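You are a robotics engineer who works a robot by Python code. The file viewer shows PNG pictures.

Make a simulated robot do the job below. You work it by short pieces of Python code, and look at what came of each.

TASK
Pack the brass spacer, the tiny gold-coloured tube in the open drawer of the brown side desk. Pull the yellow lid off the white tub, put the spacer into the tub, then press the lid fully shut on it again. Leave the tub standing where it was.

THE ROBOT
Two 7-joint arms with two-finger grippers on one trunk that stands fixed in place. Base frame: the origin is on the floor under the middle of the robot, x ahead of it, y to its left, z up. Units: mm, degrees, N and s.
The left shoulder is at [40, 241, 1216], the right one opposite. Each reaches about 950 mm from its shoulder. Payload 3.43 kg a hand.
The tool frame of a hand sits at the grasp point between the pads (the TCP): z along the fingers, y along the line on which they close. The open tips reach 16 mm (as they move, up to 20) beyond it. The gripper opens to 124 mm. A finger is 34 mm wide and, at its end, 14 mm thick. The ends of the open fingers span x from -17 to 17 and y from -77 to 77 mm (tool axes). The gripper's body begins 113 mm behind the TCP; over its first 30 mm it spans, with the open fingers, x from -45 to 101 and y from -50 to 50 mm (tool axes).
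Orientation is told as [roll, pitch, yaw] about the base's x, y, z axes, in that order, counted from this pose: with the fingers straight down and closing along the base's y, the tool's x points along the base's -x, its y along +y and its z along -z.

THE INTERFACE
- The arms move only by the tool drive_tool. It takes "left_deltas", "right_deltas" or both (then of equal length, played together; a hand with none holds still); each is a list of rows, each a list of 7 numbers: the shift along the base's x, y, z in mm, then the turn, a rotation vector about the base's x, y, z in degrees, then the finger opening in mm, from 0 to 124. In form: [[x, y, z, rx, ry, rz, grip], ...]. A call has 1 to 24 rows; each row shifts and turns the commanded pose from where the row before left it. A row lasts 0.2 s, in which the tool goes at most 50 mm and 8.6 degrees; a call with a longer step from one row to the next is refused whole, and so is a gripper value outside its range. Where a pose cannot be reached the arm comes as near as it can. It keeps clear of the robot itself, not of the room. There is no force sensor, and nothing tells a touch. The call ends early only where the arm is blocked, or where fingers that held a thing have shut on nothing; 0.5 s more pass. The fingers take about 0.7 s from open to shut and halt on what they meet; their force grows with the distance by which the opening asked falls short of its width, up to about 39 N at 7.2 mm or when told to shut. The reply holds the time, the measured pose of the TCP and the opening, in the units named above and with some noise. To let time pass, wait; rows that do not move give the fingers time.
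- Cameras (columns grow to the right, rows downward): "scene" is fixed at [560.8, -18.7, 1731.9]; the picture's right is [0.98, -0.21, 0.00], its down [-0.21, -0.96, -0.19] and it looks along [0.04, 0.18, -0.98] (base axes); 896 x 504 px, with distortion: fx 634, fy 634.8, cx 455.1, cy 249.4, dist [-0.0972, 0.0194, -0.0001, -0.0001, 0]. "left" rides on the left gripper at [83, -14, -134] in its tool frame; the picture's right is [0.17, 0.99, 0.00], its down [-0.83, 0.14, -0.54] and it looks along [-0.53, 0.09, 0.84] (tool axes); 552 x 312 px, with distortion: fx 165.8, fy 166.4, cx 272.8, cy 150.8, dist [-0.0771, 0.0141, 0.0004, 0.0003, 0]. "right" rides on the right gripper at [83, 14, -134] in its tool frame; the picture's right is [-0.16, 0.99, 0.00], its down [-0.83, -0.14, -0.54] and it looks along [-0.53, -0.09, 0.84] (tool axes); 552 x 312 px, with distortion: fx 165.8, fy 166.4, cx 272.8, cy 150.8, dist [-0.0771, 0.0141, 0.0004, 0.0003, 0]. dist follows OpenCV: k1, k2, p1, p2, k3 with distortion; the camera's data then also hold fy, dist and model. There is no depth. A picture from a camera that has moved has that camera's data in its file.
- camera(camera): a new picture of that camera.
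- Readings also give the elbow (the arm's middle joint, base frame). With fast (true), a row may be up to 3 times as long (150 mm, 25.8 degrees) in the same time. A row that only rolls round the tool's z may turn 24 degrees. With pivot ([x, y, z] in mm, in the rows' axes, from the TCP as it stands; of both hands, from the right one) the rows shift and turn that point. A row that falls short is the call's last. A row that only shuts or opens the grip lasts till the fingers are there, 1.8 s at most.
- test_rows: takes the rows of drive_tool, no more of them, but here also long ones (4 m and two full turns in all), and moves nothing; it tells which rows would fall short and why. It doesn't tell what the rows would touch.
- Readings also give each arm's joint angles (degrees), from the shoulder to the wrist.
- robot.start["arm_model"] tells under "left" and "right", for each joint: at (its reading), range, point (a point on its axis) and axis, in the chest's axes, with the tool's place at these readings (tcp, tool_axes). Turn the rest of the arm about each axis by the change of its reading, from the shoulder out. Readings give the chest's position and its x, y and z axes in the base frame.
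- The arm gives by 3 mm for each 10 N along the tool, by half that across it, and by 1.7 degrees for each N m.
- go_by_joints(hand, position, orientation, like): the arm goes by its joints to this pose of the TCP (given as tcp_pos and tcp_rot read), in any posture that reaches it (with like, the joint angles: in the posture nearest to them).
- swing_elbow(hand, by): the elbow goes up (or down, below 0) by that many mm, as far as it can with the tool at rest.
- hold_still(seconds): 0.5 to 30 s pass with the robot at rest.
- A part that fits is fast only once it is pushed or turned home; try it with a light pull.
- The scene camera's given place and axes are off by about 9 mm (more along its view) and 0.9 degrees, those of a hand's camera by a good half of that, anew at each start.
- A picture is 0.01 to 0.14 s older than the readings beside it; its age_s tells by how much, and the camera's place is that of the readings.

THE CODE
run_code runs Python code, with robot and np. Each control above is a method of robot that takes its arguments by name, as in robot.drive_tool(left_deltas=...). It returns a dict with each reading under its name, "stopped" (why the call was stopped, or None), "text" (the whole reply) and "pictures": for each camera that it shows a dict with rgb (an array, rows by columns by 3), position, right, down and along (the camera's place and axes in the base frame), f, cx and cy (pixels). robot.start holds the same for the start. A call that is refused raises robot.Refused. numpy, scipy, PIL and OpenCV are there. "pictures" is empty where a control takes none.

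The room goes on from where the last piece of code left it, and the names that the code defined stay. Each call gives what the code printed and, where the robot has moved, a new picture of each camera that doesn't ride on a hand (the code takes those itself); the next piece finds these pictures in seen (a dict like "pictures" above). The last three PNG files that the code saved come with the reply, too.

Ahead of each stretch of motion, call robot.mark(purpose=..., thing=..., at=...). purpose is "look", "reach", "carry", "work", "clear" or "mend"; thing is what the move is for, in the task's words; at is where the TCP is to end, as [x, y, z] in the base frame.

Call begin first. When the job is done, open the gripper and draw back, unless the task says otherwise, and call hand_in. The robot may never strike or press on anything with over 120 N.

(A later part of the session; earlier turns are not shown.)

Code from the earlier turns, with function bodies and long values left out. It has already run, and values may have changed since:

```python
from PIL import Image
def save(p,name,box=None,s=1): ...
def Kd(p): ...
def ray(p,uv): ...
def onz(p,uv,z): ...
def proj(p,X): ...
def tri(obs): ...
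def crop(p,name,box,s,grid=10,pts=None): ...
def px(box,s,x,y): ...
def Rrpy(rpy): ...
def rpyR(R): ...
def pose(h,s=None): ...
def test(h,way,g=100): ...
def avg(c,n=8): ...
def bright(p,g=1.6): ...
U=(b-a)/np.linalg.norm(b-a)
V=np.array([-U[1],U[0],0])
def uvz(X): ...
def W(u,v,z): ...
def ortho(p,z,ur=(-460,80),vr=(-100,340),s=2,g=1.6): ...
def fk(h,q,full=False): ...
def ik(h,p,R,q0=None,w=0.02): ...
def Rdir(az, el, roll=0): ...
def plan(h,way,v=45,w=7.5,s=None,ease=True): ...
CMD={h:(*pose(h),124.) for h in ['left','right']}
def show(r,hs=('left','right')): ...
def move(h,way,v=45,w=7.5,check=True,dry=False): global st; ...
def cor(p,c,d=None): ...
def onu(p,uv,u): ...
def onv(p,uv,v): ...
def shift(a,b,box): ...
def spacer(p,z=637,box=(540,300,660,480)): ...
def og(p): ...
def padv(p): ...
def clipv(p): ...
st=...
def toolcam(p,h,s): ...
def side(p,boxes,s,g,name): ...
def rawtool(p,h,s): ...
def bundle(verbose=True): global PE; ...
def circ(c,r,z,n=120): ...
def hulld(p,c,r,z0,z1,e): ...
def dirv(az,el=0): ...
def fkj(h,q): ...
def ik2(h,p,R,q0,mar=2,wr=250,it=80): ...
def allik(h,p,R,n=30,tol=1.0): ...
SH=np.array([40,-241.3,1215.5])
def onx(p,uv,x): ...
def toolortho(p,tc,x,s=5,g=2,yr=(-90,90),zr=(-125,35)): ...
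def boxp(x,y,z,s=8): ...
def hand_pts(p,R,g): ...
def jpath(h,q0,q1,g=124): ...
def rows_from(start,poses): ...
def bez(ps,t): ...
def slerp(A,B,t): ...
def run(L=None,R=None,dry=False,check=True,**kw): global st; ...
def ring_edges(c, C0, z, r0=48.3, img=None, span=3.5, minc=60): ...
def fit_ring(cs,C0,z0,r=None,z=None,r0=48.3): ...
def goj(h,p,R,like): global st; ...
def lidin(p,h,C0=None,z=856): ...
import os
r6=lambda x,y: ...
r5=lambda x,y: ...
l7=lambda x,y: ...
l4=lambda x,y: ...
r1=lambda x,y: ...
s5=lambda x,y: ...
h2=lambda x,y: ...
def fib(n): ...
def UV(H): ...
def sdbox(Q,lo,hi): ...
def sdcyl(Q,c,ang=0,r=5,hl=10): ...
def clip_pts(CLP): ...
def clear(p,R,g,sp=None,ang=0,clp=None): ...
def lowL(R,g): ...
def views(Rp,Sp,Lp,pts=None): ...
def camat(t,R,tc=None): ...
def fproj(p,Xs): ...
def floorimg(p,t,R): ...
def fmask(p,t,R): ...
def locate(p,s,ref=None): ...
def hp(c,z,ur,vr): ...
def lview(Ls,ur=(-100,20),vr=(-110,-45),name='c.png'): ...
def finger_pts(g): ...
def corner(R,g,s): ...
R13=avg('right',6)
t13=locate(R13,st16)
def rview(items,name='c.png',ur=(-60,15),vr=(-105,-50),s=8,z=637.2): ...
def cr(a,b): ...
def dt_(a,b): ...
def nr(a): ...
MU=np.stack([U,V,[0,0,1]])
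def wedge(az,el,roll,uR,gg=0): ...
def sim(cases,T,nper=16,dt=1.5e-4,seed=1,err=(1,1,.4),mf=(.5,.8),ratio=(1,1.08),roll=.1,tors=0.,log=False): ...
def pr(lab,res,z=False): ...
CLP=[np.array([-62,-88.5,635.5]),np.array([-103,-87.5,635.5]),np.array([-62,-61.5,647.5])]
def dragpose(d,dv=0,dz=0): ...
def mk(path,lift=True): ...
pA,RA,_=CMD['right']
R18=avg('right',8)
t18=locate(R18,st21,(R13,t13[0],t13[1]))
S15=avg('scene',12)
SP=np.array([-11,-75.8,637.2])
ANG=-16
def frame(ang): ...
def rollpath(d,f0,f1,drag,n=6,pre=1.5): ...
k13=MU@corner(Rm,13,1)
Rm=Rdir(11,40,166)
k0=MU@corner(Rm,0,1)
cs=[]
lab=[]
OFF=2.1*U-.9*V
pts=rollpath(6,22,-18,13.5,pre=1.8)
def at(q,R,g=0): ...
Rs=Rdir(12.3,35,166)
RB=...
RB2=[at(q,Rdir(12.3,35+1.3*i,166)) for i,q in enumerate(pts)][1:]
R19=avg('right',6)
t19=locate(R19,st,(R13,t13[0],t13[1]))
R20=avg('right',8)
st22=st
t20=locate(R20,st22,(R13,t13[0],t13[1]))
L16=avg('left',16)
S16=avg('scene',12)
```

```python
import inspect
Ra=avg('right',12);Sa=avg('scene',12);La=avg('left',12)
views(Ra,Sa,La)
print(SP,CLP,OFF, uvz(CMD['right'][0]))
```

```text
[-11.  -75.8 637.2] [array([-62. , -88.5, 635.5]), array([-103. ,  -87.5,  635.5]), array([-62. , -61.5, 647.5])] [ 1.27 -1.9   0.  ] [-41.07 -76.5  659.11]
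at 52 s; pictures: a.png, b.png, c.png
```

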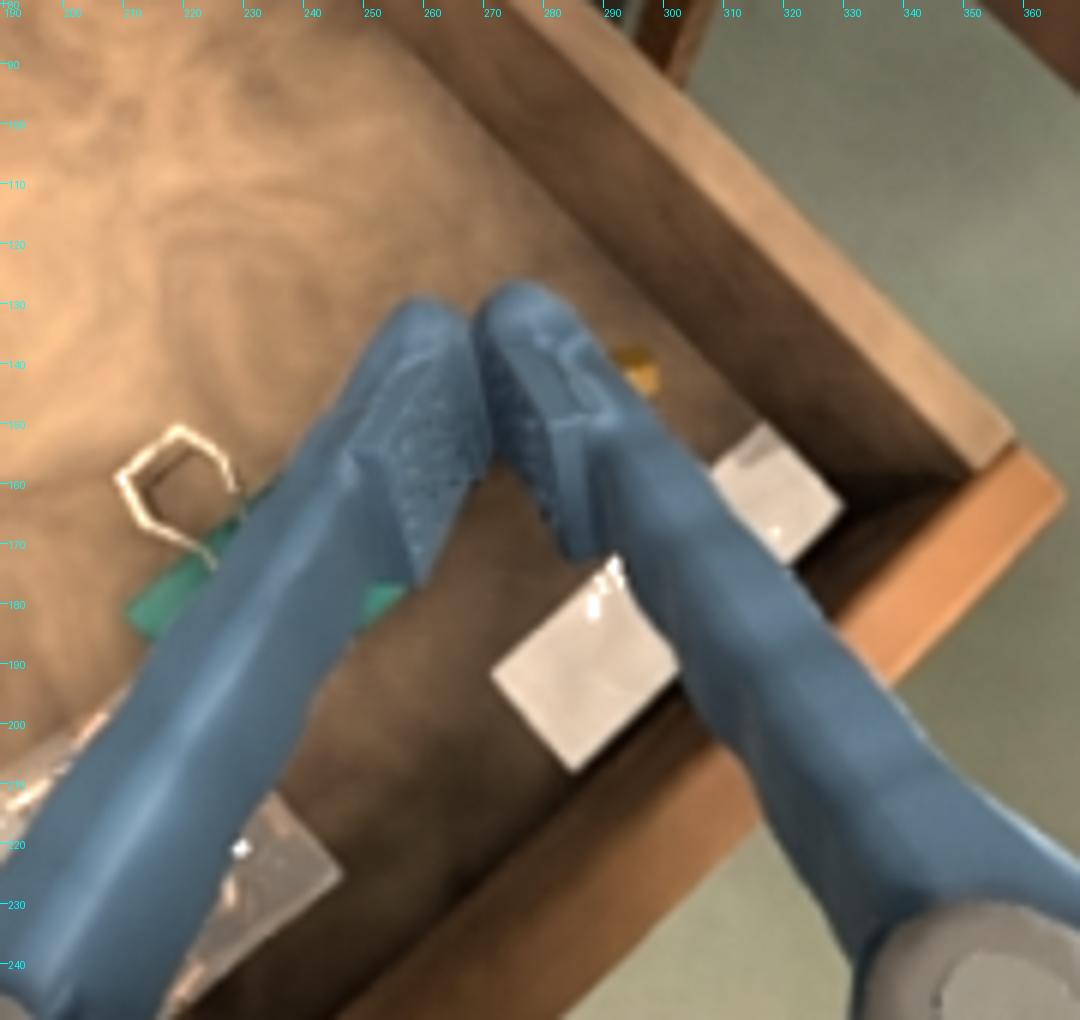

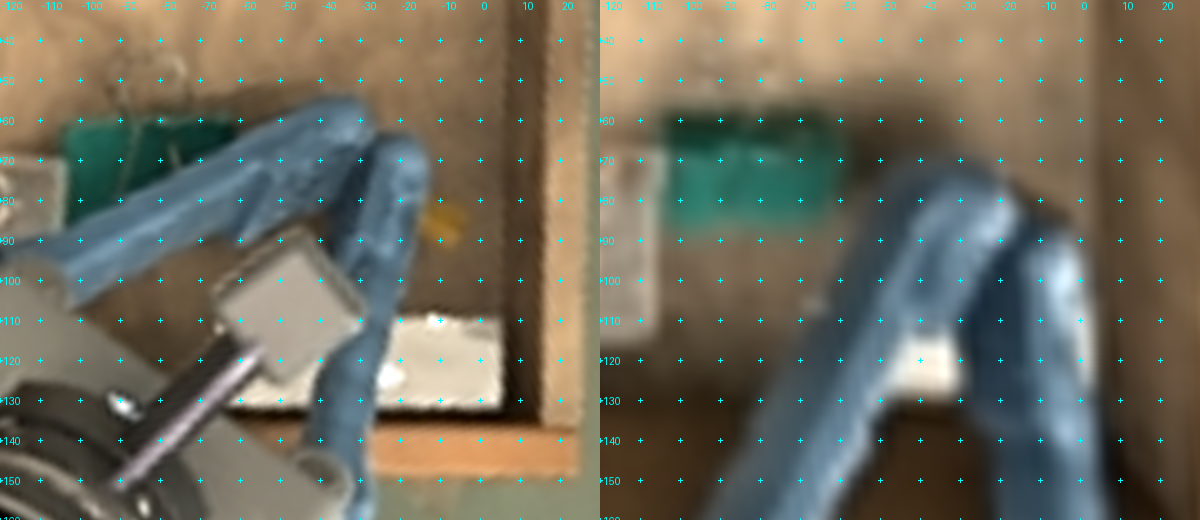

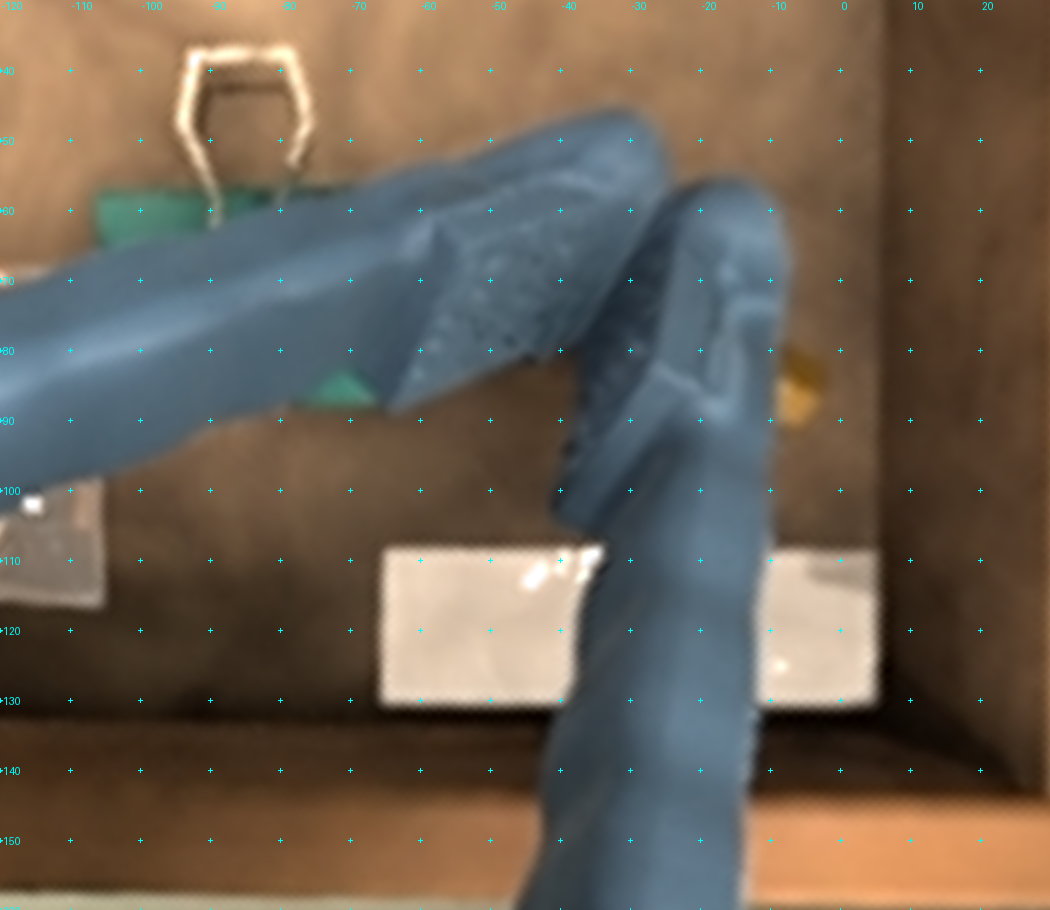

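```python
SP=np.array([-14,-82,637.2])
p0,R0,g0=CMD['right']
print(clear(p0+OFF,R0,0,SP,-38))
print(clear(p0+OFF+[0,0,5],R0,26,SP,-38))
for az,el,ro in [(12.3,42,158),(12.3,43,158),(10,43,158),(14,43,158),(12.3,44,160)]:
    R=Rdir(az,el,ro);p,_,g=at((-6,-89,653.5),R,26)
    print(az,el,ro,uvz(p+OFF+corner(R,26,-1)).round(1),clear(p+OFF,R,26,SP,-38),np.linalg.norm(p-245*R[:,2]-SH).round(1))
```

```text
{'floorLR': [5.1, 7.6], 'front': 13.1, 'side': 25.5, 'table': 51.7, 'clip': 7.6, 'spLR': [12.0, 3.2], 'atL': [-22.0, 5.5, 4.8], 'atR': [-12.0, 2.1, 5.8], 'wrist': 686.0}
{'floorLR': [5.9, 13.2], 'front': 14.2, 'side': 13.4, 'table': 42.5, 'clip': 0.4, 'spLR': [23.7, 5.3], 'atL': [-31.5, 13.0, 6.6], 'atR': [-2.8, -3.5, 9.3], 'wrist': 683.1}
12.3 42 158 [-39.8 -69.8 642.2] {'floorLR': [3.0, 14.3], 'front': 17.0, 'side': 2.5, 'table': 31.8, 'clip': 7.9, 'spLR': [11.1, 4.4], 'atL': [-20.1, 8.1, 4.6], 'atR': [8.2, -6.0, 9.4], 'wrist': 689.9} 689.2
12.3 43 158 [-39.9 -70.  642.4] {'floorLR': [3.2, 14.3], 'front': 17.7, 'side': 2.4, 'table': 31.1, 'clip': 8.1, 'spLR': [11.2, 4.4], 'atL': [-19.5, 9.2, 4.6], 'atR': [8.1, -6.1, 9.4], 'wrist': 690.6} 689.9
10 43 158 [-39.1 -68.6 642.4] {'floorLR': [3.2, 14.3], 'front': 18.0, 'side': 1.8, 'table': 31.7, 'clip': 8.0, 'spLR': [11.2, 4.4], 'atL': [-19.6, 9.1, 4.8], 'atR': [8.2, -6.1, 9.4], 'wrist': 691.3} 690.6
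14 43 158 [-40.4 -71.  642.4] {'floorLR': [3.2, 14.3], 'front': 17.5, 'side': 2.8, 'table': 30.7, 'clip': 8.3, 'spLR': [11.2, 4.4], 'atL': [-20.0, 8.4, 4.6], 'atR': [8.1, -6.1, 9.4], 'wrist': 690.3} 689.6
12.3 44 160 [-39.7 -69.1 643.6] {'floorLR': [4.4, 14.3], 'front': 17.8, 'side': 1.6, 'table': 30.1, 'clip': 9.0, 'spLR': [11.6, 4.4], 'atL': [-19.5, 9.9, 5.6], 'atR': [7.9, -6.1, 9.4], 'wrist': 691.6} 690.8
at 52 s; pictures: none, as the robot has not moved
```

```python
R1=Rdir(12.3,43,158);p1,_,g1=at((-6,-89,653.5),R1,26)
ps=[]
for t,dz in [(.15,5.5),(.35,5),(.6,4),(.85,2),(1,0)]:
    p=p0+(p1-p0)*t+[0,0,dz];R=slerp(R0,R1,t);ps.append((p,R,26))
    for g in (0,26): 
        c=clear(p+OFF,R,g,SP,-38);print(t,g,{k:c[k] for k in ('floorLR','side','clip','spLR')})
robot.mark(purpose='reach',thing='brass spacer',at=p1.round(1).tolist())
run(R=ps)
Rb=avg('right',12);Sb=avg('scene',12);Lb=avg('left',12);stb=st
views(Rb,Sb,Lb)
tb=locate(Rb,st,(R13,t13[0],t13[1]));print(uvz(tb[0]),uvz(CMD['right'][0]+OFF),tb[2],tb[3]);print(spacer(Sb))
```

```text
0.15 0 {'floorLR': [11.1, 13.9], 'side': 23.9, 'clip': 13.2, 'spLR': [12.4, 6.9]}
0.15 26 {'floorLR': [6.7, 14.6], 'side': 11.7, 'clip': 2.4, 'spLR': [22.0, 6.1]}
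0.35 0 {'floorLR': [11.3, 14.3], 'side': 21.8, 'clip': 15.0, 'spLR': [10.4, 6.6]}
0.35 26 {'floorLR': [6.7, 15.3], 'side': 9.5, 'clip': 4.1, 'spLR': [19.6, 6.2]}
0.6 0 {'floorLR': [11.3, 14.6], 'side': 19.1, 'clip': 17.1, 'spLR': [7.8, 6.1]}
0.6 26 {'floorLR': [6.2, 15.9], 'side': 6.7, 'clip': 6.2, 'spLR': [16.5, 6.3]}
0.85 0 {'floorLR': [10.2, 13.8], 'side': 16.4, 'clip': 18.5, 'spLR': [4.8, 4.8]}
0.85 26 {'floorLR': [4.9, 15.4], 'side': 4.0, 'clip': 7.7, 'spLR': [13.2, 5.5]}
1 0 {'floorLR': [8.8, 12.6], 'side': 14.9, 'clip': 18.8, 'spLR': [2.4, 3.3]}
1 26 {'floorLR': [3.2, 14.3], 'side': 2.4, 'clip': 8.1, 'spLR': [11.2, 4.4]}
stopped: None t 53.7
right [777.4, -98.5, 664.8] uvz [-30.3  -77.49 664.8 ] [21.9, 42.9, -137.1] grip 26.3 q [54.4, 6.4, -85.7, 31.7, 34.1, -22.1, -145.0] elbow [339.3, -253.0, 1000.7] err [-0.4   0.69  1.67]
[-28.33 -78.58 662.13] [-27.48 -78.74 663.13] [ 1.06 -1.99 -2.67 -0.11 -0.04 -0.1 ] [0.13 0.06 0.23 0.06 0.06 0.03]
(array([-17.09, -80.77]), np.float64(-10.8), array([ 6.07, 10.82]), 21)
at 54 s; pictures: scene, a.png, b.png, c.png
```

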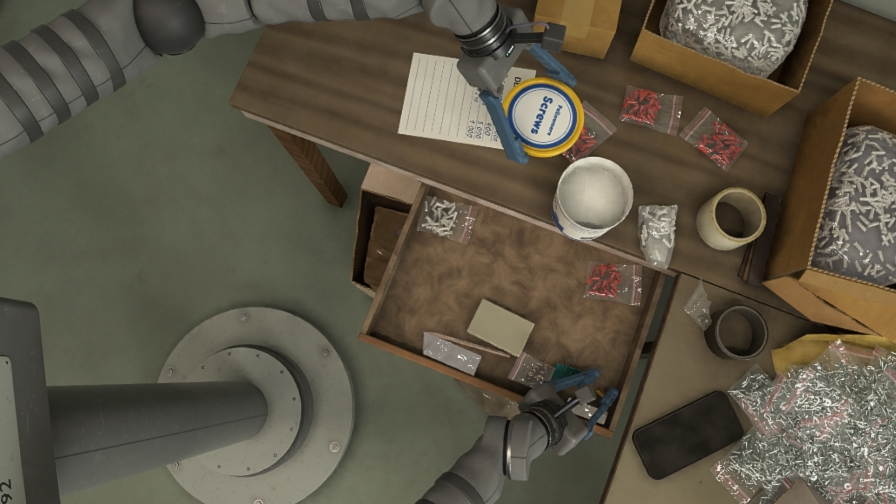

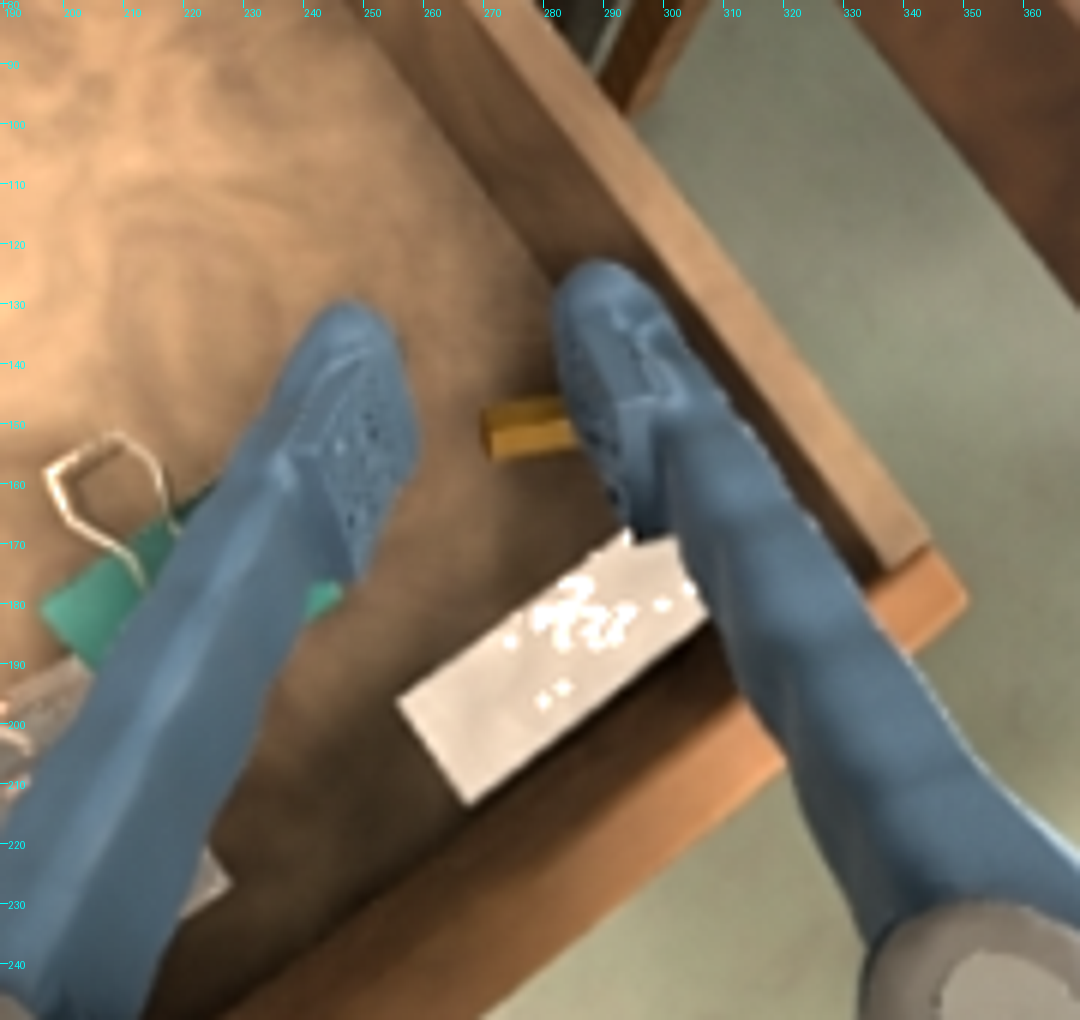

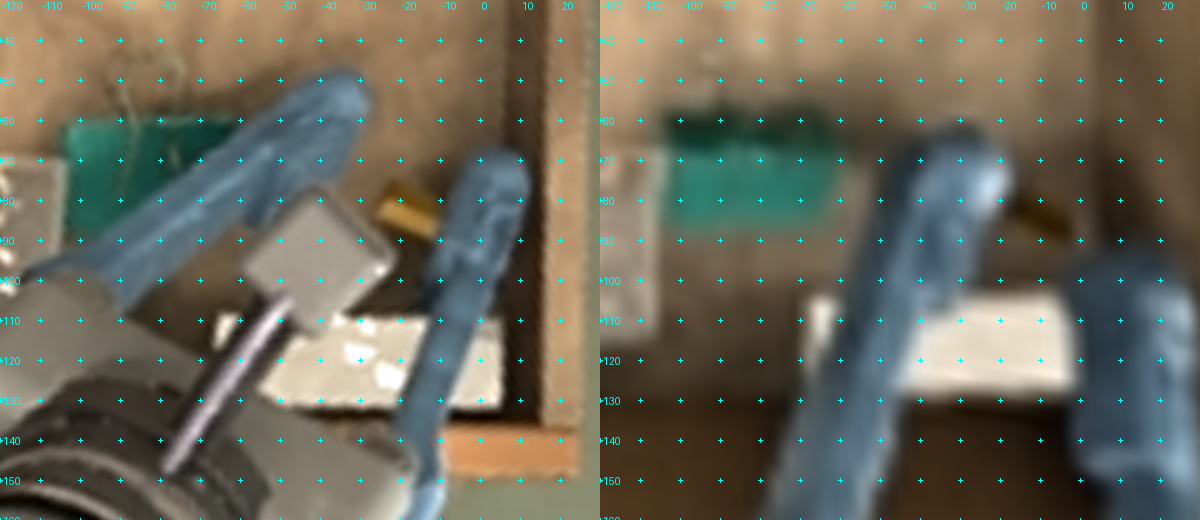

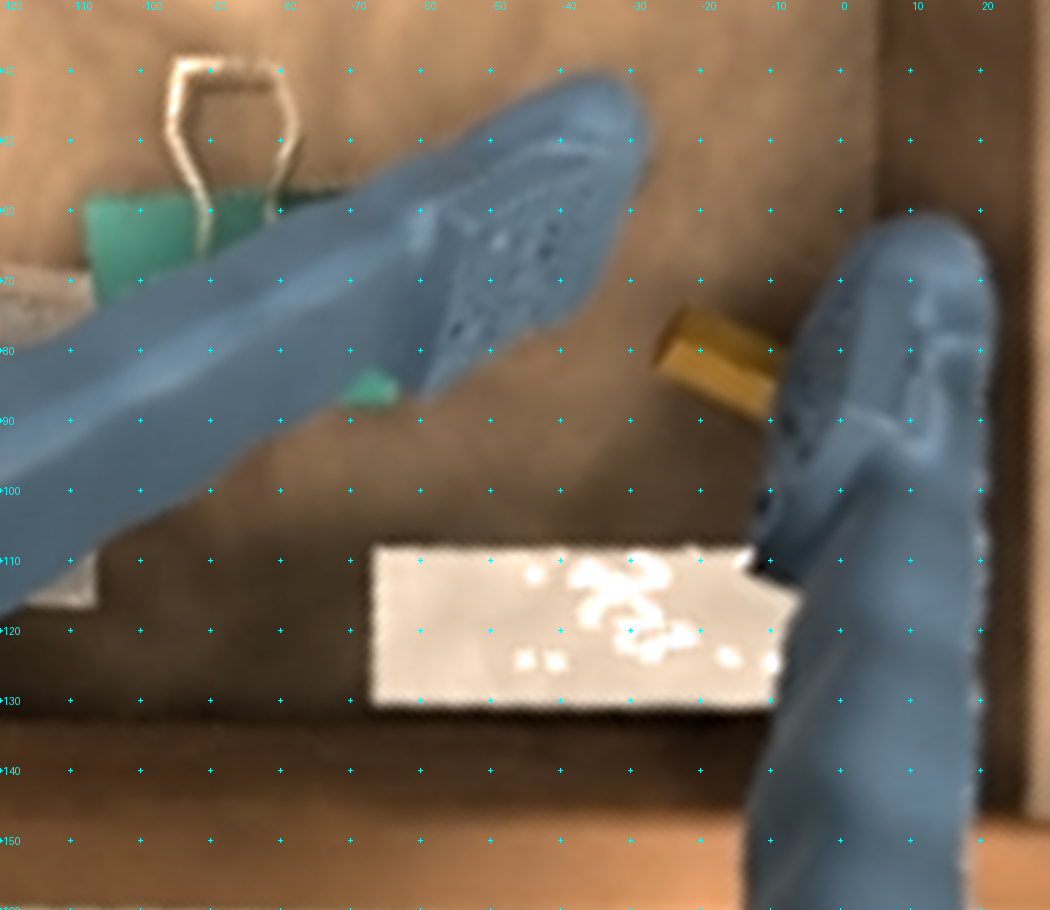

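```python
sta={'right_tcp_pos':[769.5,-92.3,659.1],'right_tcp_rot':[15.4,46.7,-147.1]}
ta=locate(Ra,sta,(R13,t13[0],t13[1]))
rview([(Ra,ta),(Rb,tb)],ur=(-45,15),vr=(-110,-55),s=12,z=636)
A=ortho(cor(Sa,'scene'),637.2,ur=(-45,15),vr=(-110,-55),s=12,g=2);B=ortho(cor(Sb,'scene'),637.2,ur=(-45,15),vr=(-110,-55),s=12,g=2)
Image.fromarray(np.hstack([np.array(A),np.array(B)])).save('b.png')
```

```text
at 54 s; pictures: c.png, b.png
```

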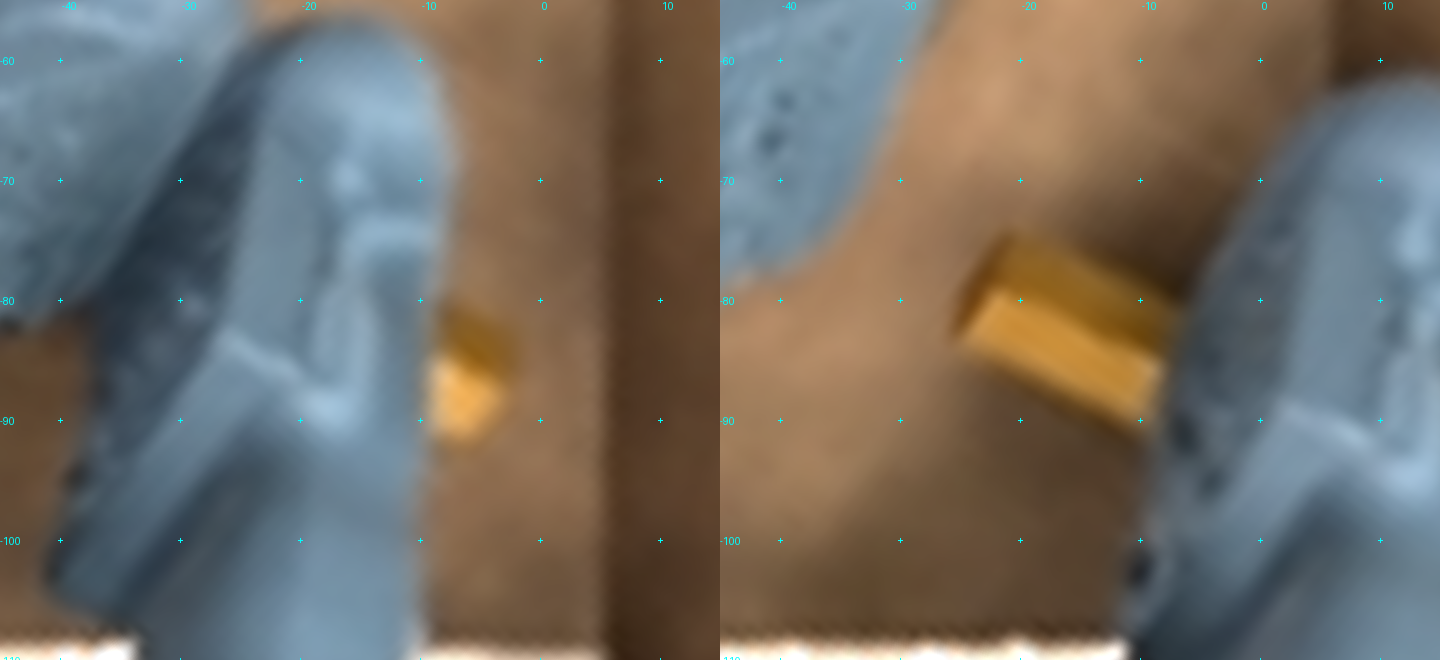

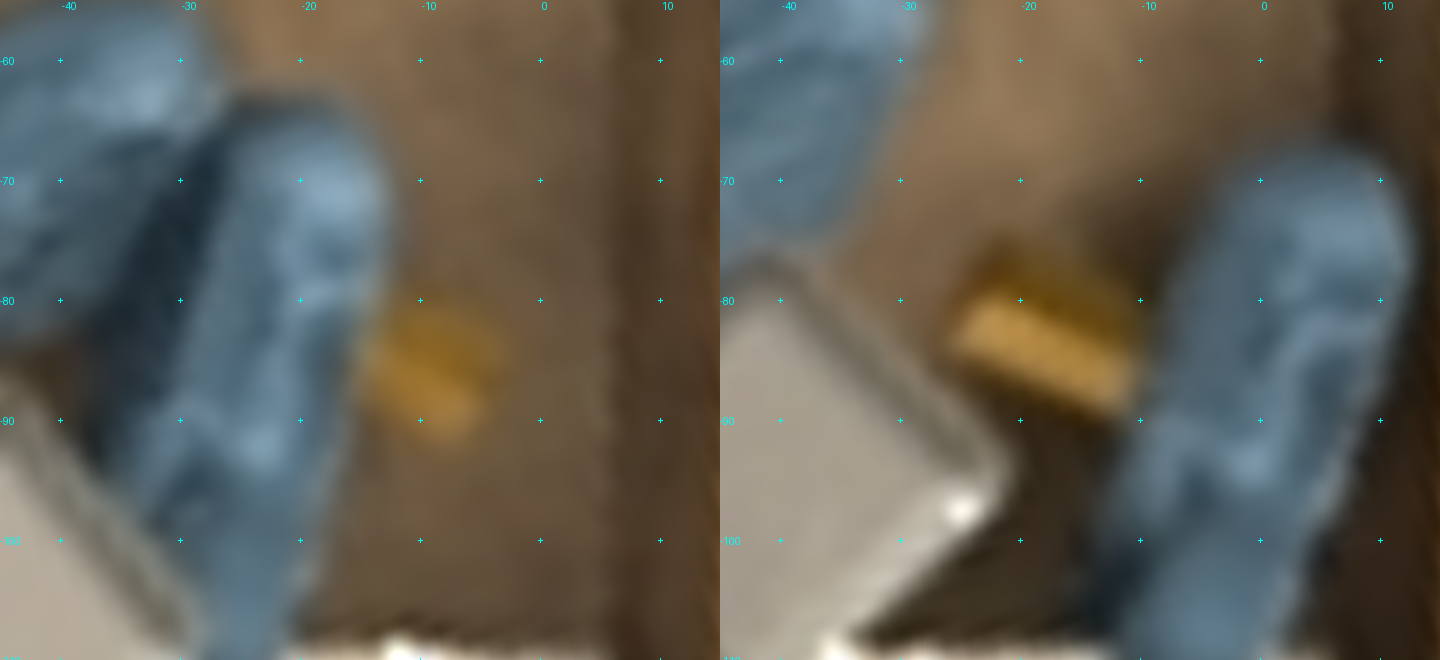

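```python
SP=np.array([-14.4,-84,637.2]);ANG=-26
ax=np.array([np.cos(np.radians(ANG)),np.sin(np.radians(ANG)),0]);lt=np.array([-ax[1],ax[0],0])
q0=np.array(st['right_joint angles'])
for g in (22,26):
  for el in (38,42,46):
    for az in (12,20,26,32):
        d=4.5;q=SP+ax*(10+d)+[0,0,5+np.sqrt(49-d*d)]
        ro=180-np.degrees(np.arcsin((q[2]-639.7)/(g+14)/np.cos(np.radians(el))))
        R=Rdir(az,el,ro);p,_,_=at(q,R,g);c=clear(p+OFF,R,g,SP,ANG);y=MU@R[:,1]
        print(g,el,az,round(ro,1),'close dir',np.degrees(np.arctan2(y[1],y[0])).round(),{k:c[k] for k in ('floorLR','front','side','table','clip','spLR','wrist')})
```

```text
22 38 12 163.9 close dir -35.0 {'floorLR': [0.5, 8.4], 'front': 7.5, 'side': -3.2, 'table': 32.3, 'clip': 11.3, 'spLR': [3.6, 0.5], 'wrist': 694.3}
22 38 20 163.9 close dir -27.0 {'floorLR': [0.5, 8.4], 'front': 6.3, 'side': -1.4, 'table': 28.8, 'clip': 12.6, 'spLR': [4.0, 0.5], 'wrist': 695.1}
22 38 26 163.9 close dir -21.0 {'floorLR': [0.5, 8.4], 'front': 5.9, 'side': -0.0, 'table': 25.5, 'clip': 13.7, 'spLR': [3.9, 0.3], 'wrist': 698.5}
22 38 32 163.9 close dir -15.0 {'floorLR': [0.5, 8.4], 'front': 5.7, 'side': 1.3, 'table': 20.8, 'clip': 14.9, 'spLR': [3.6, 0.2], 'wrist': 704.2}
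22 42 12 162.9 close dir -33.0 {'floorLR': [0.4, 8.4], 'front': 10.7, 'side': -3.6, 'table': 29.2, 'clip': 12.4, 'spLR': [3.7, 0.5], 'wrist': 696.1}
22 42 20 162.9 close dir -25.0 {'floorLR': [0.4, 8.4], 'front': 9.7, 'side': -1.7, 'table': 25.9, 'clip': 13.4, 'spLR': [4.0, 0.4], 'wrist': 696.7}
22 42 26 162.9 close dir -19.0 {'floorLR': [0.4, 8.4], 'front': 9.3, 'side': -0.3, 'table': 22.8, 'clip': 14.4, 'spLR': [3.8, 0.3], 'wrist': 699.7}
22 42 32 162.9 close dir -13.0 {'floorLR': [0.4, 8.4], 'front': 9.3, 'side': 1.2, 'table': 18.4, 'clip': 15.5, 'spLR': [3.6, 0.3], 'wrist': 704.9}
22 46 12 161.7 close dir -32.0 {'floorLR': [0.5, 8.4], 'front': 13.8, 'side': -3.9, 'table': 26.1, 'clip': 13.3, 'spLR': [3.8, 0.4], 'wrist': 699.5}
22 46 20 161.7 close dir -24.0 {'floorLR': [0.5, 8.4], 'front': 13.0, 'side': -1.9, 'table': 23.0, 'clip': 14.2, 'spLR': [4.0, 0.4], 'wrist': 699.8}
22 46 26 161.7 close dir -18.0 {'floorLR': [0.5, 8.4], 'front': 12.8, 'side': -0.4, 'table': 20.3, 'clip': 15.0, 'spLR': [3.7, 0.4], 'wrist': 702.5}
22 46 32 161.7 close dir -12.0 {'floorLR': [0.5, 8.4], 'front': 12.8, 'side': 1.2, 'table': 16.0, 'clip': 16.0, 'spLR': [3.7, 0.4], 'wrist': 707.2}
26 38 12 165.6 close dir -36.0 {'floorLR': [0.5, 8.4], 'front': 7.2, 'side': -3.6, 'table': 32.9, 'clip': 8.9, 'spLR': [7.8, 0.5], 'wrist': 693.9}
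26 38 20 165.6 close dir -28.0 {'floorLR': [0.5, 8.4], 'front': 6.0, 'side': -1.9, 'table': 29.5, 'clip': 9.8, 'spLR': [8.2, 0.4], 'wrist': 694.4}
26 38 26 165.6 close dir -22.0 {'floorLR': [0.5, 8.4], 'front': 5.4, 'side': -0.6, 'table': 26.2, 'clip': 10.7, 'spLR': [8.0, 0.3], 'wrist': 697.6}
26 38 32 165.6 close dir -16.0 {'floorLR': [0.5, 8.4], 'front': 5.2, 'side': 0.8, 'table': 21.9, 'clip': 11.7, 'spLR': [7.8, 0.2], 'wrist': 703.2}
26 42 12 164.7 close dir -35.0 {'floorLR': [0.4, 8.4], 'front': 10.5, 'side': -4.1, 'table': 29.8, 'clip': 9.8, 'spLR': [7.8, 0.4], 'wrist': 695.7}
26 42 20 164.7 close dir -27.0 {'floorLR': [0.4, 8.4], 'front': 9.4, 'side': -2.2, 'table': 26.5, 'clip': 10.6, 'spLR': [8.2, 0.4], 'wrist': 696.0}
26 42 26 164.7 close dir -21.0 {'floorLR': [0.4, 8.4], 'front': 8.9, 'side': -0.8, 'table': 23.5, 'clip': 11.3, 'spLR': [8.0, 0.3], 'wrist': 698.9}
26 42 32 164.7 close dir -15.0 {'floorLR': [0.4, 8.4], 'front': 8.8, 'side': 0.6, 'table': 19.6, 'clip': 12.2, 'spLR': [7.8, 0.2], 'wrist': 703.9}
26 46 12 163.6 close dir -33.0 {'floorLR': [0.5, 8.4], 'front': 13.6, 'side': -4.5, 'table': 26.6, 'clip': 10.6, 'spLR': [7.9, 0.4], 'wrist': 699.2}
26 46 20 163.6 close dir -25.0 {'floorLR': [0.5, 8.4], 'front': 12.6, 'side': -2.5, 'table': 23.6, 'clip': 11.2, 'spLR': [8.2, 0.4], 'wrist': 699.2}
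26 46 26 163.6 close dir -19.0 {'floorLR': [0.5, 8.4], 'front': 12.3, 'side': -1.0, 'table': 20.9, 'clip': 11.8, 'spLR': [7.9, 0.3], 'wrist': 701.7}
26 46 32 163.6 close dir -13.0 {'floorLR': [0.5, 8.4], 'front': 12.3, 'side': 0.6, 'table': 17.4, 'clip': 12.6, 'spLR': [7.8, 0.3], 'wrist': 706.2}
at 54 s; pictures: none, as the robot has not moved
```

```python
src=inspect.getsource(sim)
src=src.replace("def sim(","def sim2(").replace(";R=rep([MU@c['R'] for c in cases])","")
src=src.replace("np.r_[k[1],k[2]][i] for k in c['keys']]) for i in range(4)]","np.r_[k[1],k[2],(MU@k[3]).T.ravel()][i] for k in c['keys']]) for i in range(13)]")
src=src.replace("ex,ey,ez=R[...,0],R[...,1],R[...,2];","").replace("*(t-i)\n","*(t-i);ex,ey,ez=cm[:,4:7],cm[:,7:10],cm[:,10:13]\n")
exec(src)
def hookpath(d=3.7,lat=0,zz=647.8,dirn=ANG,L=13,g=24,a0=(24,37,163),a1=(24,37,166),z1=646.2,n=6):
    q=SP+ax*(10+d)+lt*lat;q[2]=zz;dv=-np.array([np.cos(np.radians(dirn)),np.sin(np.radians(dirn)),0])
    ps=[at(q+[0,0,3],Rdir(*a0),g),at(q,Rdir(*a0),g)]
    for t in np.linspace(0,1,n+1)[1:]:
        qq=q+dv*L*t;qq[2]=zz+(z1-zz)*t;ps.append(at(qq,Rdir(*(np.array(a0)*(1-t)+np.array(a1)*t)),g))
    return ps
def case(ps,dt=.08,sp=None,ang=None): return dict(sp=SP if sp is None else sp,ang=ANG if ang is None else ang,keys=[(i*dt,uvz(p+OFF),g,R) for i,(p,R,g) in enumerate(ps)])
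import time;t0=time.time()
lab=[];cs=[]
for lat in (-2,0,2):
    for dirn in (-26,-10,5):
        for zz,z1,a1 in ((647.8,646,(24,37,166)),(647,641,(26,38,177))):
            lab.append((lat,dirn,zz,z1));cs.append(case(hookpath(lat=lat,dirn=dirn,zz=zz,z1=z1,a1=a1,d=3.7-.49*max(lat,0))))
res=sim2(cs,.7,nper=10,err=(.8,.8,.5));pr(lab,res);print(time.time()-t0)
ps=hookpath()
run(R=[(CMD['right'][0]*.5+ps[0][0]*.5,slerp(CMD['right'][1],ps[0][1],.5),24)]+ps,dry=True)
print(ik2('right',ps[1][0],ps[1][1],q0))
```

```text
(-2, -26, 647.8, 646) (-25,-78,-27) (-25,-76,-27) (-25,-78,-27) (-24,-79,-27) (-25,-79,-27) (-24,-78,-27) (-24,-79,-27) (-24,-79,-27) (-24,-79,-27) (-24,-79,-27)
(-2, -26, 647, 641) (-24,-79,-27) (-22,-72,-24) (-24,-79,-27) (-22,-81,-27) (-23,-81,-27) (-23,-80,-27) (-22,-81,-27) (-22,-81,-27) (-22,-81,-27) (-22,-81,-27)
(-2, -10, 647.8, 646) (-25,-79,-27) (-26,-79,-29) (-25,-79,-28) (-25,-81,-27) (-25,-80,-27) (-25,-79,-28) (-25,-80,-27) (-25,-80,-27) (-25,-80,-27) (-25,-80,-27)
(-2, -10, 647, 641) (-25,-79,-28) (-26,-77,-25) (-25,-79,-28) (-23,-82,-27) (-24,-82,-27) (-24,-81,-27) (-24,-81,-27) (-24,-81,-27) (-23,-82,-27) (-23,-82,-27)
(-2, 5, 647.8, 646) (-25,-81,-27) (-25,-81,-34) (-25,-80,-27) (-25,-82,-27) (-25,-82,-27) (-25,-81,-27) (-25,-81,-27) (-25,-81,-27) (-25,-81,-27) (-25,-82,-27)
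(-2, 5, 647, 641) (-23,-68,-19) (-26,-80,-27) (-23,-72,-18) (-23,-84,-27) (-24,-83,-27) (-24,-81,-27) (-24,-82,-27) (-24,-82,-27) (-24,-83,-27) (-24,-83,-27)
(0, -26, 647.8, 646) (-25,-79,-26) (-25,-78,-27) (-25,-79,-26) (-25,-80,-25) (-25,-80,-25) (-24,-80,-26) (-24,-80,-26) (-24,-80,-26) (-24,-80,-26) (-24,-80,-26)
(0, -26, 647, 641) (-24,-80,-27) (-17,-53,-21) (-23,-80,-27) (-22,-81,-26) (-23,-81,-26) (-22,-81,-27) (-21,-82,-27) (-21,-82,-27) (-21,-82,-27) (-21,-81,-27)
(0, -10, 647.8, 646) (-26,-80,-28) (-25,-79,-27) (-25,-80,-27) (-25,-82,-27) (-25,-81,-27) (-25,-81,-27) (-24,-81,-27) (-24,-81,-27) (-25,-81,-27) (-25,-81,-27)
(0, -10, 647, 641) (-24,-81,-27) (-18,-57,-20) (-24,-82,-27) (-23,-83,-27) (-23,-83,-27) (-23,-82,-27) (-22,-83,-27) (-23,-83,-27) (-22,-83,-27) (-22,-83,-27)
(0, 5, 647.8, 646) (-25,-82,-27) (-25,-81,-27) (-25,-82,-27) (-24,-83,-27) (-25,-83,-27) (-24,-82,-27) (-24,-83,-27) (-24,-83,-27) (-24,-83,-27) (-24,-83,-27)
(0, 5, 647, 641) (-24,-83,-27) (-23,-75,-24) (-24,-83,-27) (-23,-85,-27) (-23,-84,-27) (-23,-84,-27) (-23,-84,-27) (-23,-84,-27) (-23,-84,-27) (-23,-84,-27)
(2, -26, 647.8, 646) (-26,-80,-25) (-25,-79,-26) (-25,-80,-25) (-26,-81,-25) (-26,-81,-25) (-25,-80,-25) (-24,-80,-25) (-24,-80,-25) (-24,-80,-25) (-25,-80,-25)
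(2, -26, 647, 641) (-24,-81,-25) (-23,-81,-27) (-23,-81,-26) (-23,-81,-25) (-20,-83,-26) (-22,-82,-26) (-21,-82,-26) (-21,-82,-26) (-21,-82,-26) (-21,-82,-25)
(2, -10, 647.8, 646) (-26,-81,-27) (-25,-81,-27) (-25,-82,-27) (-25,-82,-26) (-26,-82,-27) (-25,-82,-27) (-24,-82,-27) (-24,-82,-27) (-24,-82,-27) (-25,-82,-27)
(2, -10, 647, 641) (-24,-83,-27) (-24,-82,-27) (-23,-83,-27) (-23,-83,-27) (-23,-83,-27) (-22,-83,-27) (-21,-84,-27) (-21,-84,-27) (-21,-84,-27) (-22,-83,-27)
(2, 5, 647.8, 646) (-25,-83,-27) (-25,-82,-27) (-25,-83,-27) (-24,-84,-27) (-25,-84,-27) (-24,-83,-27) (-24,-84,-27) (-24,-84,-27) (-24,-84,-27) (-24,-84,-27)
(2, 5, 647, 641) (-24,-84,-27) (-24,-83,-27) (-23,-84,-27) (-22,-85,-27) (-22,-85,-27) (-22,-85,-27) (-21,-85,-27) (-22,-85,-27) (-21,-85,-27) (-21,-85,-27)
4.476579666137695
9 rows {'right_deltas': (np.float64(3.5), np.float64(5.5))} every row is in reach
(array([  57.24,    7.23, -106.48,   25.89,   43.26,    1.76, -149.19]), np.float64(0.012909622173164206))
at 54 s; pictures: scene
```

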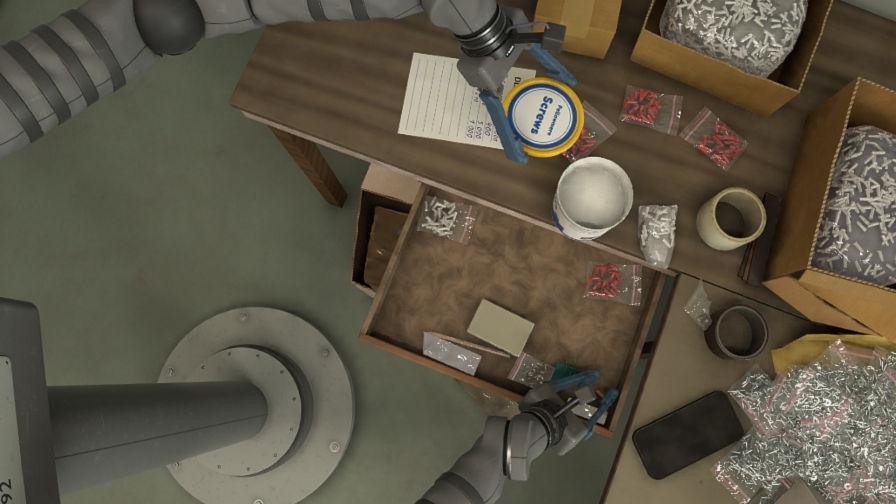

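```python
m=robot.start['arm_model']['right'];print(m)
def track(ps,q,start=None,n=4):
    out=[];a=start or CMD['right']
    for b in ps:
        for t in np.linspace(0,1,n+1)[1:]: q,e=ik2('right',a[0]+(b[0]-a[0])*t,slerp(a[1],b[1],t),q)
        a=b;out.append(np.r_[q,e])
    return np.array(out)
for a0 in [(16,37,161),(20,37,162),(24,37,163),(20,34,163),(24,34,163),(20,42,161)]:
    ps=hookpath(a0=a0,a1=(a0[0],a0[1],a0[2]+3),dirn=-15);T=track(ps,q0);c=clear(ps[1][0]+OFF,ps[1][1],24,SP,ANG)
    print(a0,T[1].round(),T[-1].round(),fkj('right',T[1][:7])[2][3].round(),{k:c[k] for k in ('floorLR','front','side','clip','spLR','wrist')})
print(robot.test_rows(right_deltas=rows_from(CMD['right'],ps)))
```

```text
{'at': [100.13, 37.97, -83.92, 122.14, -116.45, 118.21, -143.22], 'range': [[-66.0, 170.0], [-23.0, 147.0], [-147.0, 147.0], [2.0, 144.0], [-164.0, 164.0], [-164.0, 164.0], [-172.0, 172.0]], 'point': [[40.0, -168.4, 0.0], [40.0, -241.3, 0.0], [125.3, -308.9, 15.2], [342.5, -442.1, 57.4], [381.4, -339.8, 75.8], [399.8, -115.6, 99.7], [399.7, -115.5, 44.7]], 'axis': [[0.0, -1.0, 0.0], [0.1759, 0.0, -0.9844], [0.7761, -0.6152, 0.1386], [-0.239, -0.0835, 0.9674], [0.0813, 0.9911, 0.1056], [-0.6173, 0.6085, -0.4987], [-0.001, 0.0014, -1.0]], 'slides': [False, False, False, False, False, False, False], 'tcp': [399.5, -115.2, -145.3], 'tool_axes': [[-0.9886, -0.1503, 0.0008], [-0.1503, 0.9886, 0.0016], [-0.001, 0.0014, -1.0]]}
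(16, 37, 161) [  51.    7.  -80.   29.   17.  -12. -140.    0.] [  49.    7.  -75.   33.   14.  -15. -136.    0.] [ 329. -253.  988.] {'floorLR': [-1.4, 8.6], 'front': 7.4, 'side': -0.5, 'clip': 8.6, 'spLR': [6.3, -0.0], 'wrist': 693.3}
(20, 37, 162) [  53.    8.  -88.   28.   30.   -6. -148.    0.] [  50.    9.  -80.   33.   25.  -10. -146.    0.] [ 334. -259.  996.] {'floorLR': [-0.8, 8.6], 'front': 6.6, 'side': 0.0, 'clip': 9.7, 'spLR': [6.6, -0.1], 'wrist': 694.2}
(24, 37, 163) [  57.    7. -107.   26.   48.    2. -154.    0.] [  54.    9.  -91.   31.   43.   -4. -157.    0.] [ 344. -257. 1010.] {'floorLR': [-0.3, 8.6], 'front': 5.9, 'side': 0.6, 'clip': 10.7, 'spLR': [6.6, -0.2], 'wrist': 696.1}
(20, 34, 163) [  49.    7.  -77.   28.   13.   -4. -143.    0.] [  47.    8.  -71.   32.   11.   -8. -142.    0.] [ 324. -258.  982.] {'floorLR': [-0.7, 8.6], 'front': 3.9, 'side': 0.2, 'clip': 9.1, 'spLR': [6.6, -0.1], 'wrist': 694.4}
(24, 34, 163) [  53.    8.  -91.   25.   28.    3. -150.    0.] [  50.    9.  -82.   31.   26.   -2. -151.    0.] [ 332. -260.  994.] {'floorLR': [-0.7, 8.6], 'front': 3.5, 'side': 1.1, 'clip': 9.9, 'spLR': [6.5, -0.2], 'wrist': 696.5}
(20, 42, 161) [  58.    6. -101.   26.   66.   -9. -170.    0.] [  55.    8.  -92.   31.   48.  -13. -157.    0.] [ 348. -250. 1014.] {'floorLR': [-0.7, 8.6], 'front': 10.7, 'side': -0.4, 'clip': 10.8, 'spLR': [6.6, -0.1], 'wrist': 695.8}
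{'stopped': None, 'text': 'every row is in reach', 'every row is in reach': '', 'pictures': {}}
at 54 s; pictures: scene
```

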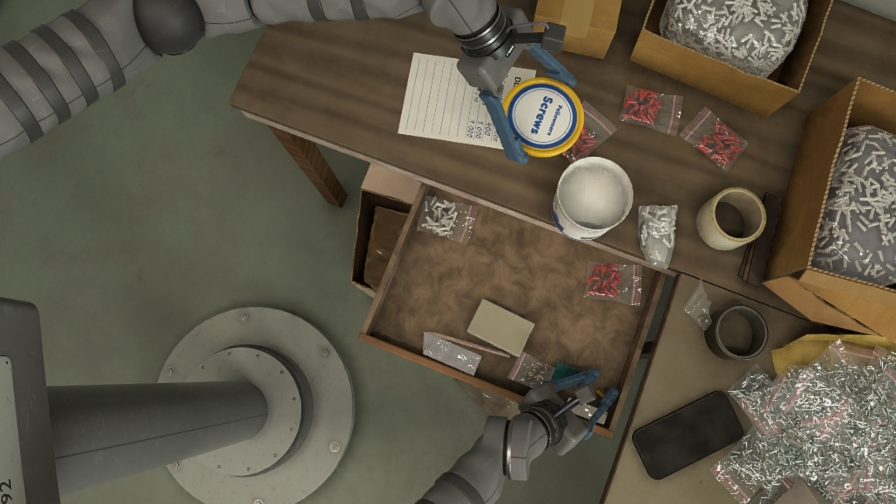

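```python
A0=(19,38,161)
ps=hookpath(a0=A0,a1=(19,38,165),dirn=-15,lat=-1,d=3.6,g=22,zz=648)
for k in (0,1): print(clear(ps[k][0]+OFF,ps[k][1],22,SP,ANG))
qa=uvz(CMD['right'][0]+OFF+corner(CMD['right'][1],26,1));qb=uvz(ps[0][0]+OFF+corner(ps[0][1],22,1));print(qa,qb)
pre=[]
for t,s,g in [(.35,.1,26),(.7,.3,25),(.95,.65,22),(1,1,22)]:
    R=slerp(CMD['right'][1],ps[0][1],t);p=at(qa+(qb-qa)*s,R,g)[0];pre.append((p,R,22));c=clear(p+OFF,R,g,SP,ANG);print(uvz(p).round(1),{k:c[k] for k in ('floorLR','front','side','spLR')})
print(track(pre,q0).round())
robot.mark(purpose='reach',thing='brass spacer',at=ps[0][0].round(1).tolist())
run(R=pre)
Rc=avg('right',12);Sc=avg('scene',12);Lc=avg('left',12);stc=st
views(Rc,Sc,Lc)
tc_=locate(Rc,st,(R13,t13[0],t13[1]));print(uvz(tc_[0]),uvz(CMD['right'][0]+OFF),tc_[2],tc_[3]);print(uvz(tc_[0]+corner(tc_[1],st['right_grip_width'],1)),uvz(tc_[0]+corner(tc_[1],st['right_grip_width'],-1)))
```

```text
{'floorLR': [2.5, 11.8], 'front': 9.4, 'side': 0.5, 'table': 29.4, 'clip': 13.1, 'spLR': [4.6, 2.6], 'atL': [-13.8, 4.9, 3.9], 'atR': [9.6, -5.0, 7.4], 'wrist': 691.7}
{'floorLR': [-0.5, 8.8], 'front': 7.3, 'side': 0.5, 'table': 30.8, 'clip': 11.2, 'spLR': [4.6, 0.0], 'atL': [-13.8, 4.9, 0.9], 'atR': [8.4, -5.2, 4.9], 'wrist': 693.4}
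[ -6.  -89.  653.5] [ -2.61 -90.86 651.  ]
[-29.6 -79.  663. ] {'floorLR': [3.2, 14.1], 'front': 15.6, 'side': 2.6, 'spLR': [11.8, 4.1]}
[-28.8 -80.5 662.6] {'floorLR': [3.3, 13.6], 'front': 13.2, 'side': 2.4, 'spLR': [10.2, 3.7]}
[-26.4 -82.3 662. ] {'floorLR': [3.3, 12.7], 'front': 10.7, 'side': 1.6, 'spLR': [5.9, 3.0]}
[-25.3 -83.1 661.2] {'floorLR': [2.5, 11.8], 'front': 9.4, 'side': 0.5, 'spLR': [4.6, 2.6]}
[[  54.    8.  -86.   32.   32.  -19. -146.    0.]
 [  53.    8.  -86.   33.   30.  -15. -146.    0.]
 [  53.    9.  -87.   31.   30.  -11. -147.    0.]
 [  53.    9.  -87.   31.   30.  -10. -148.    0.]]
stopped: None t 54.9
right [779.3, -105.5, 661.4] uvz [-24.9  -82.32 661.4 ] [22.7, 48.2, -131.9] grip 22.3 q [53.2, 8.7, -86.8, 31.0, 29.7, -10.0, -147.6] elbow [334.9, -263.8, 997.0] err [0.74 0.42 0.25]
[-23.75 -83.79 660.49] [-23.18 -83.98 661.15] [ 0.16 -1.85 -0.91 -0.02 -0.04  0.  ] [0.13 0.08 0.21 0.05 0.06 0.04]
[ -3.04 -90.78 650.4 ] [-34.81 -75.12 640.94]
at 55 s; pictures: scene, a.png, b.png, c.png
```

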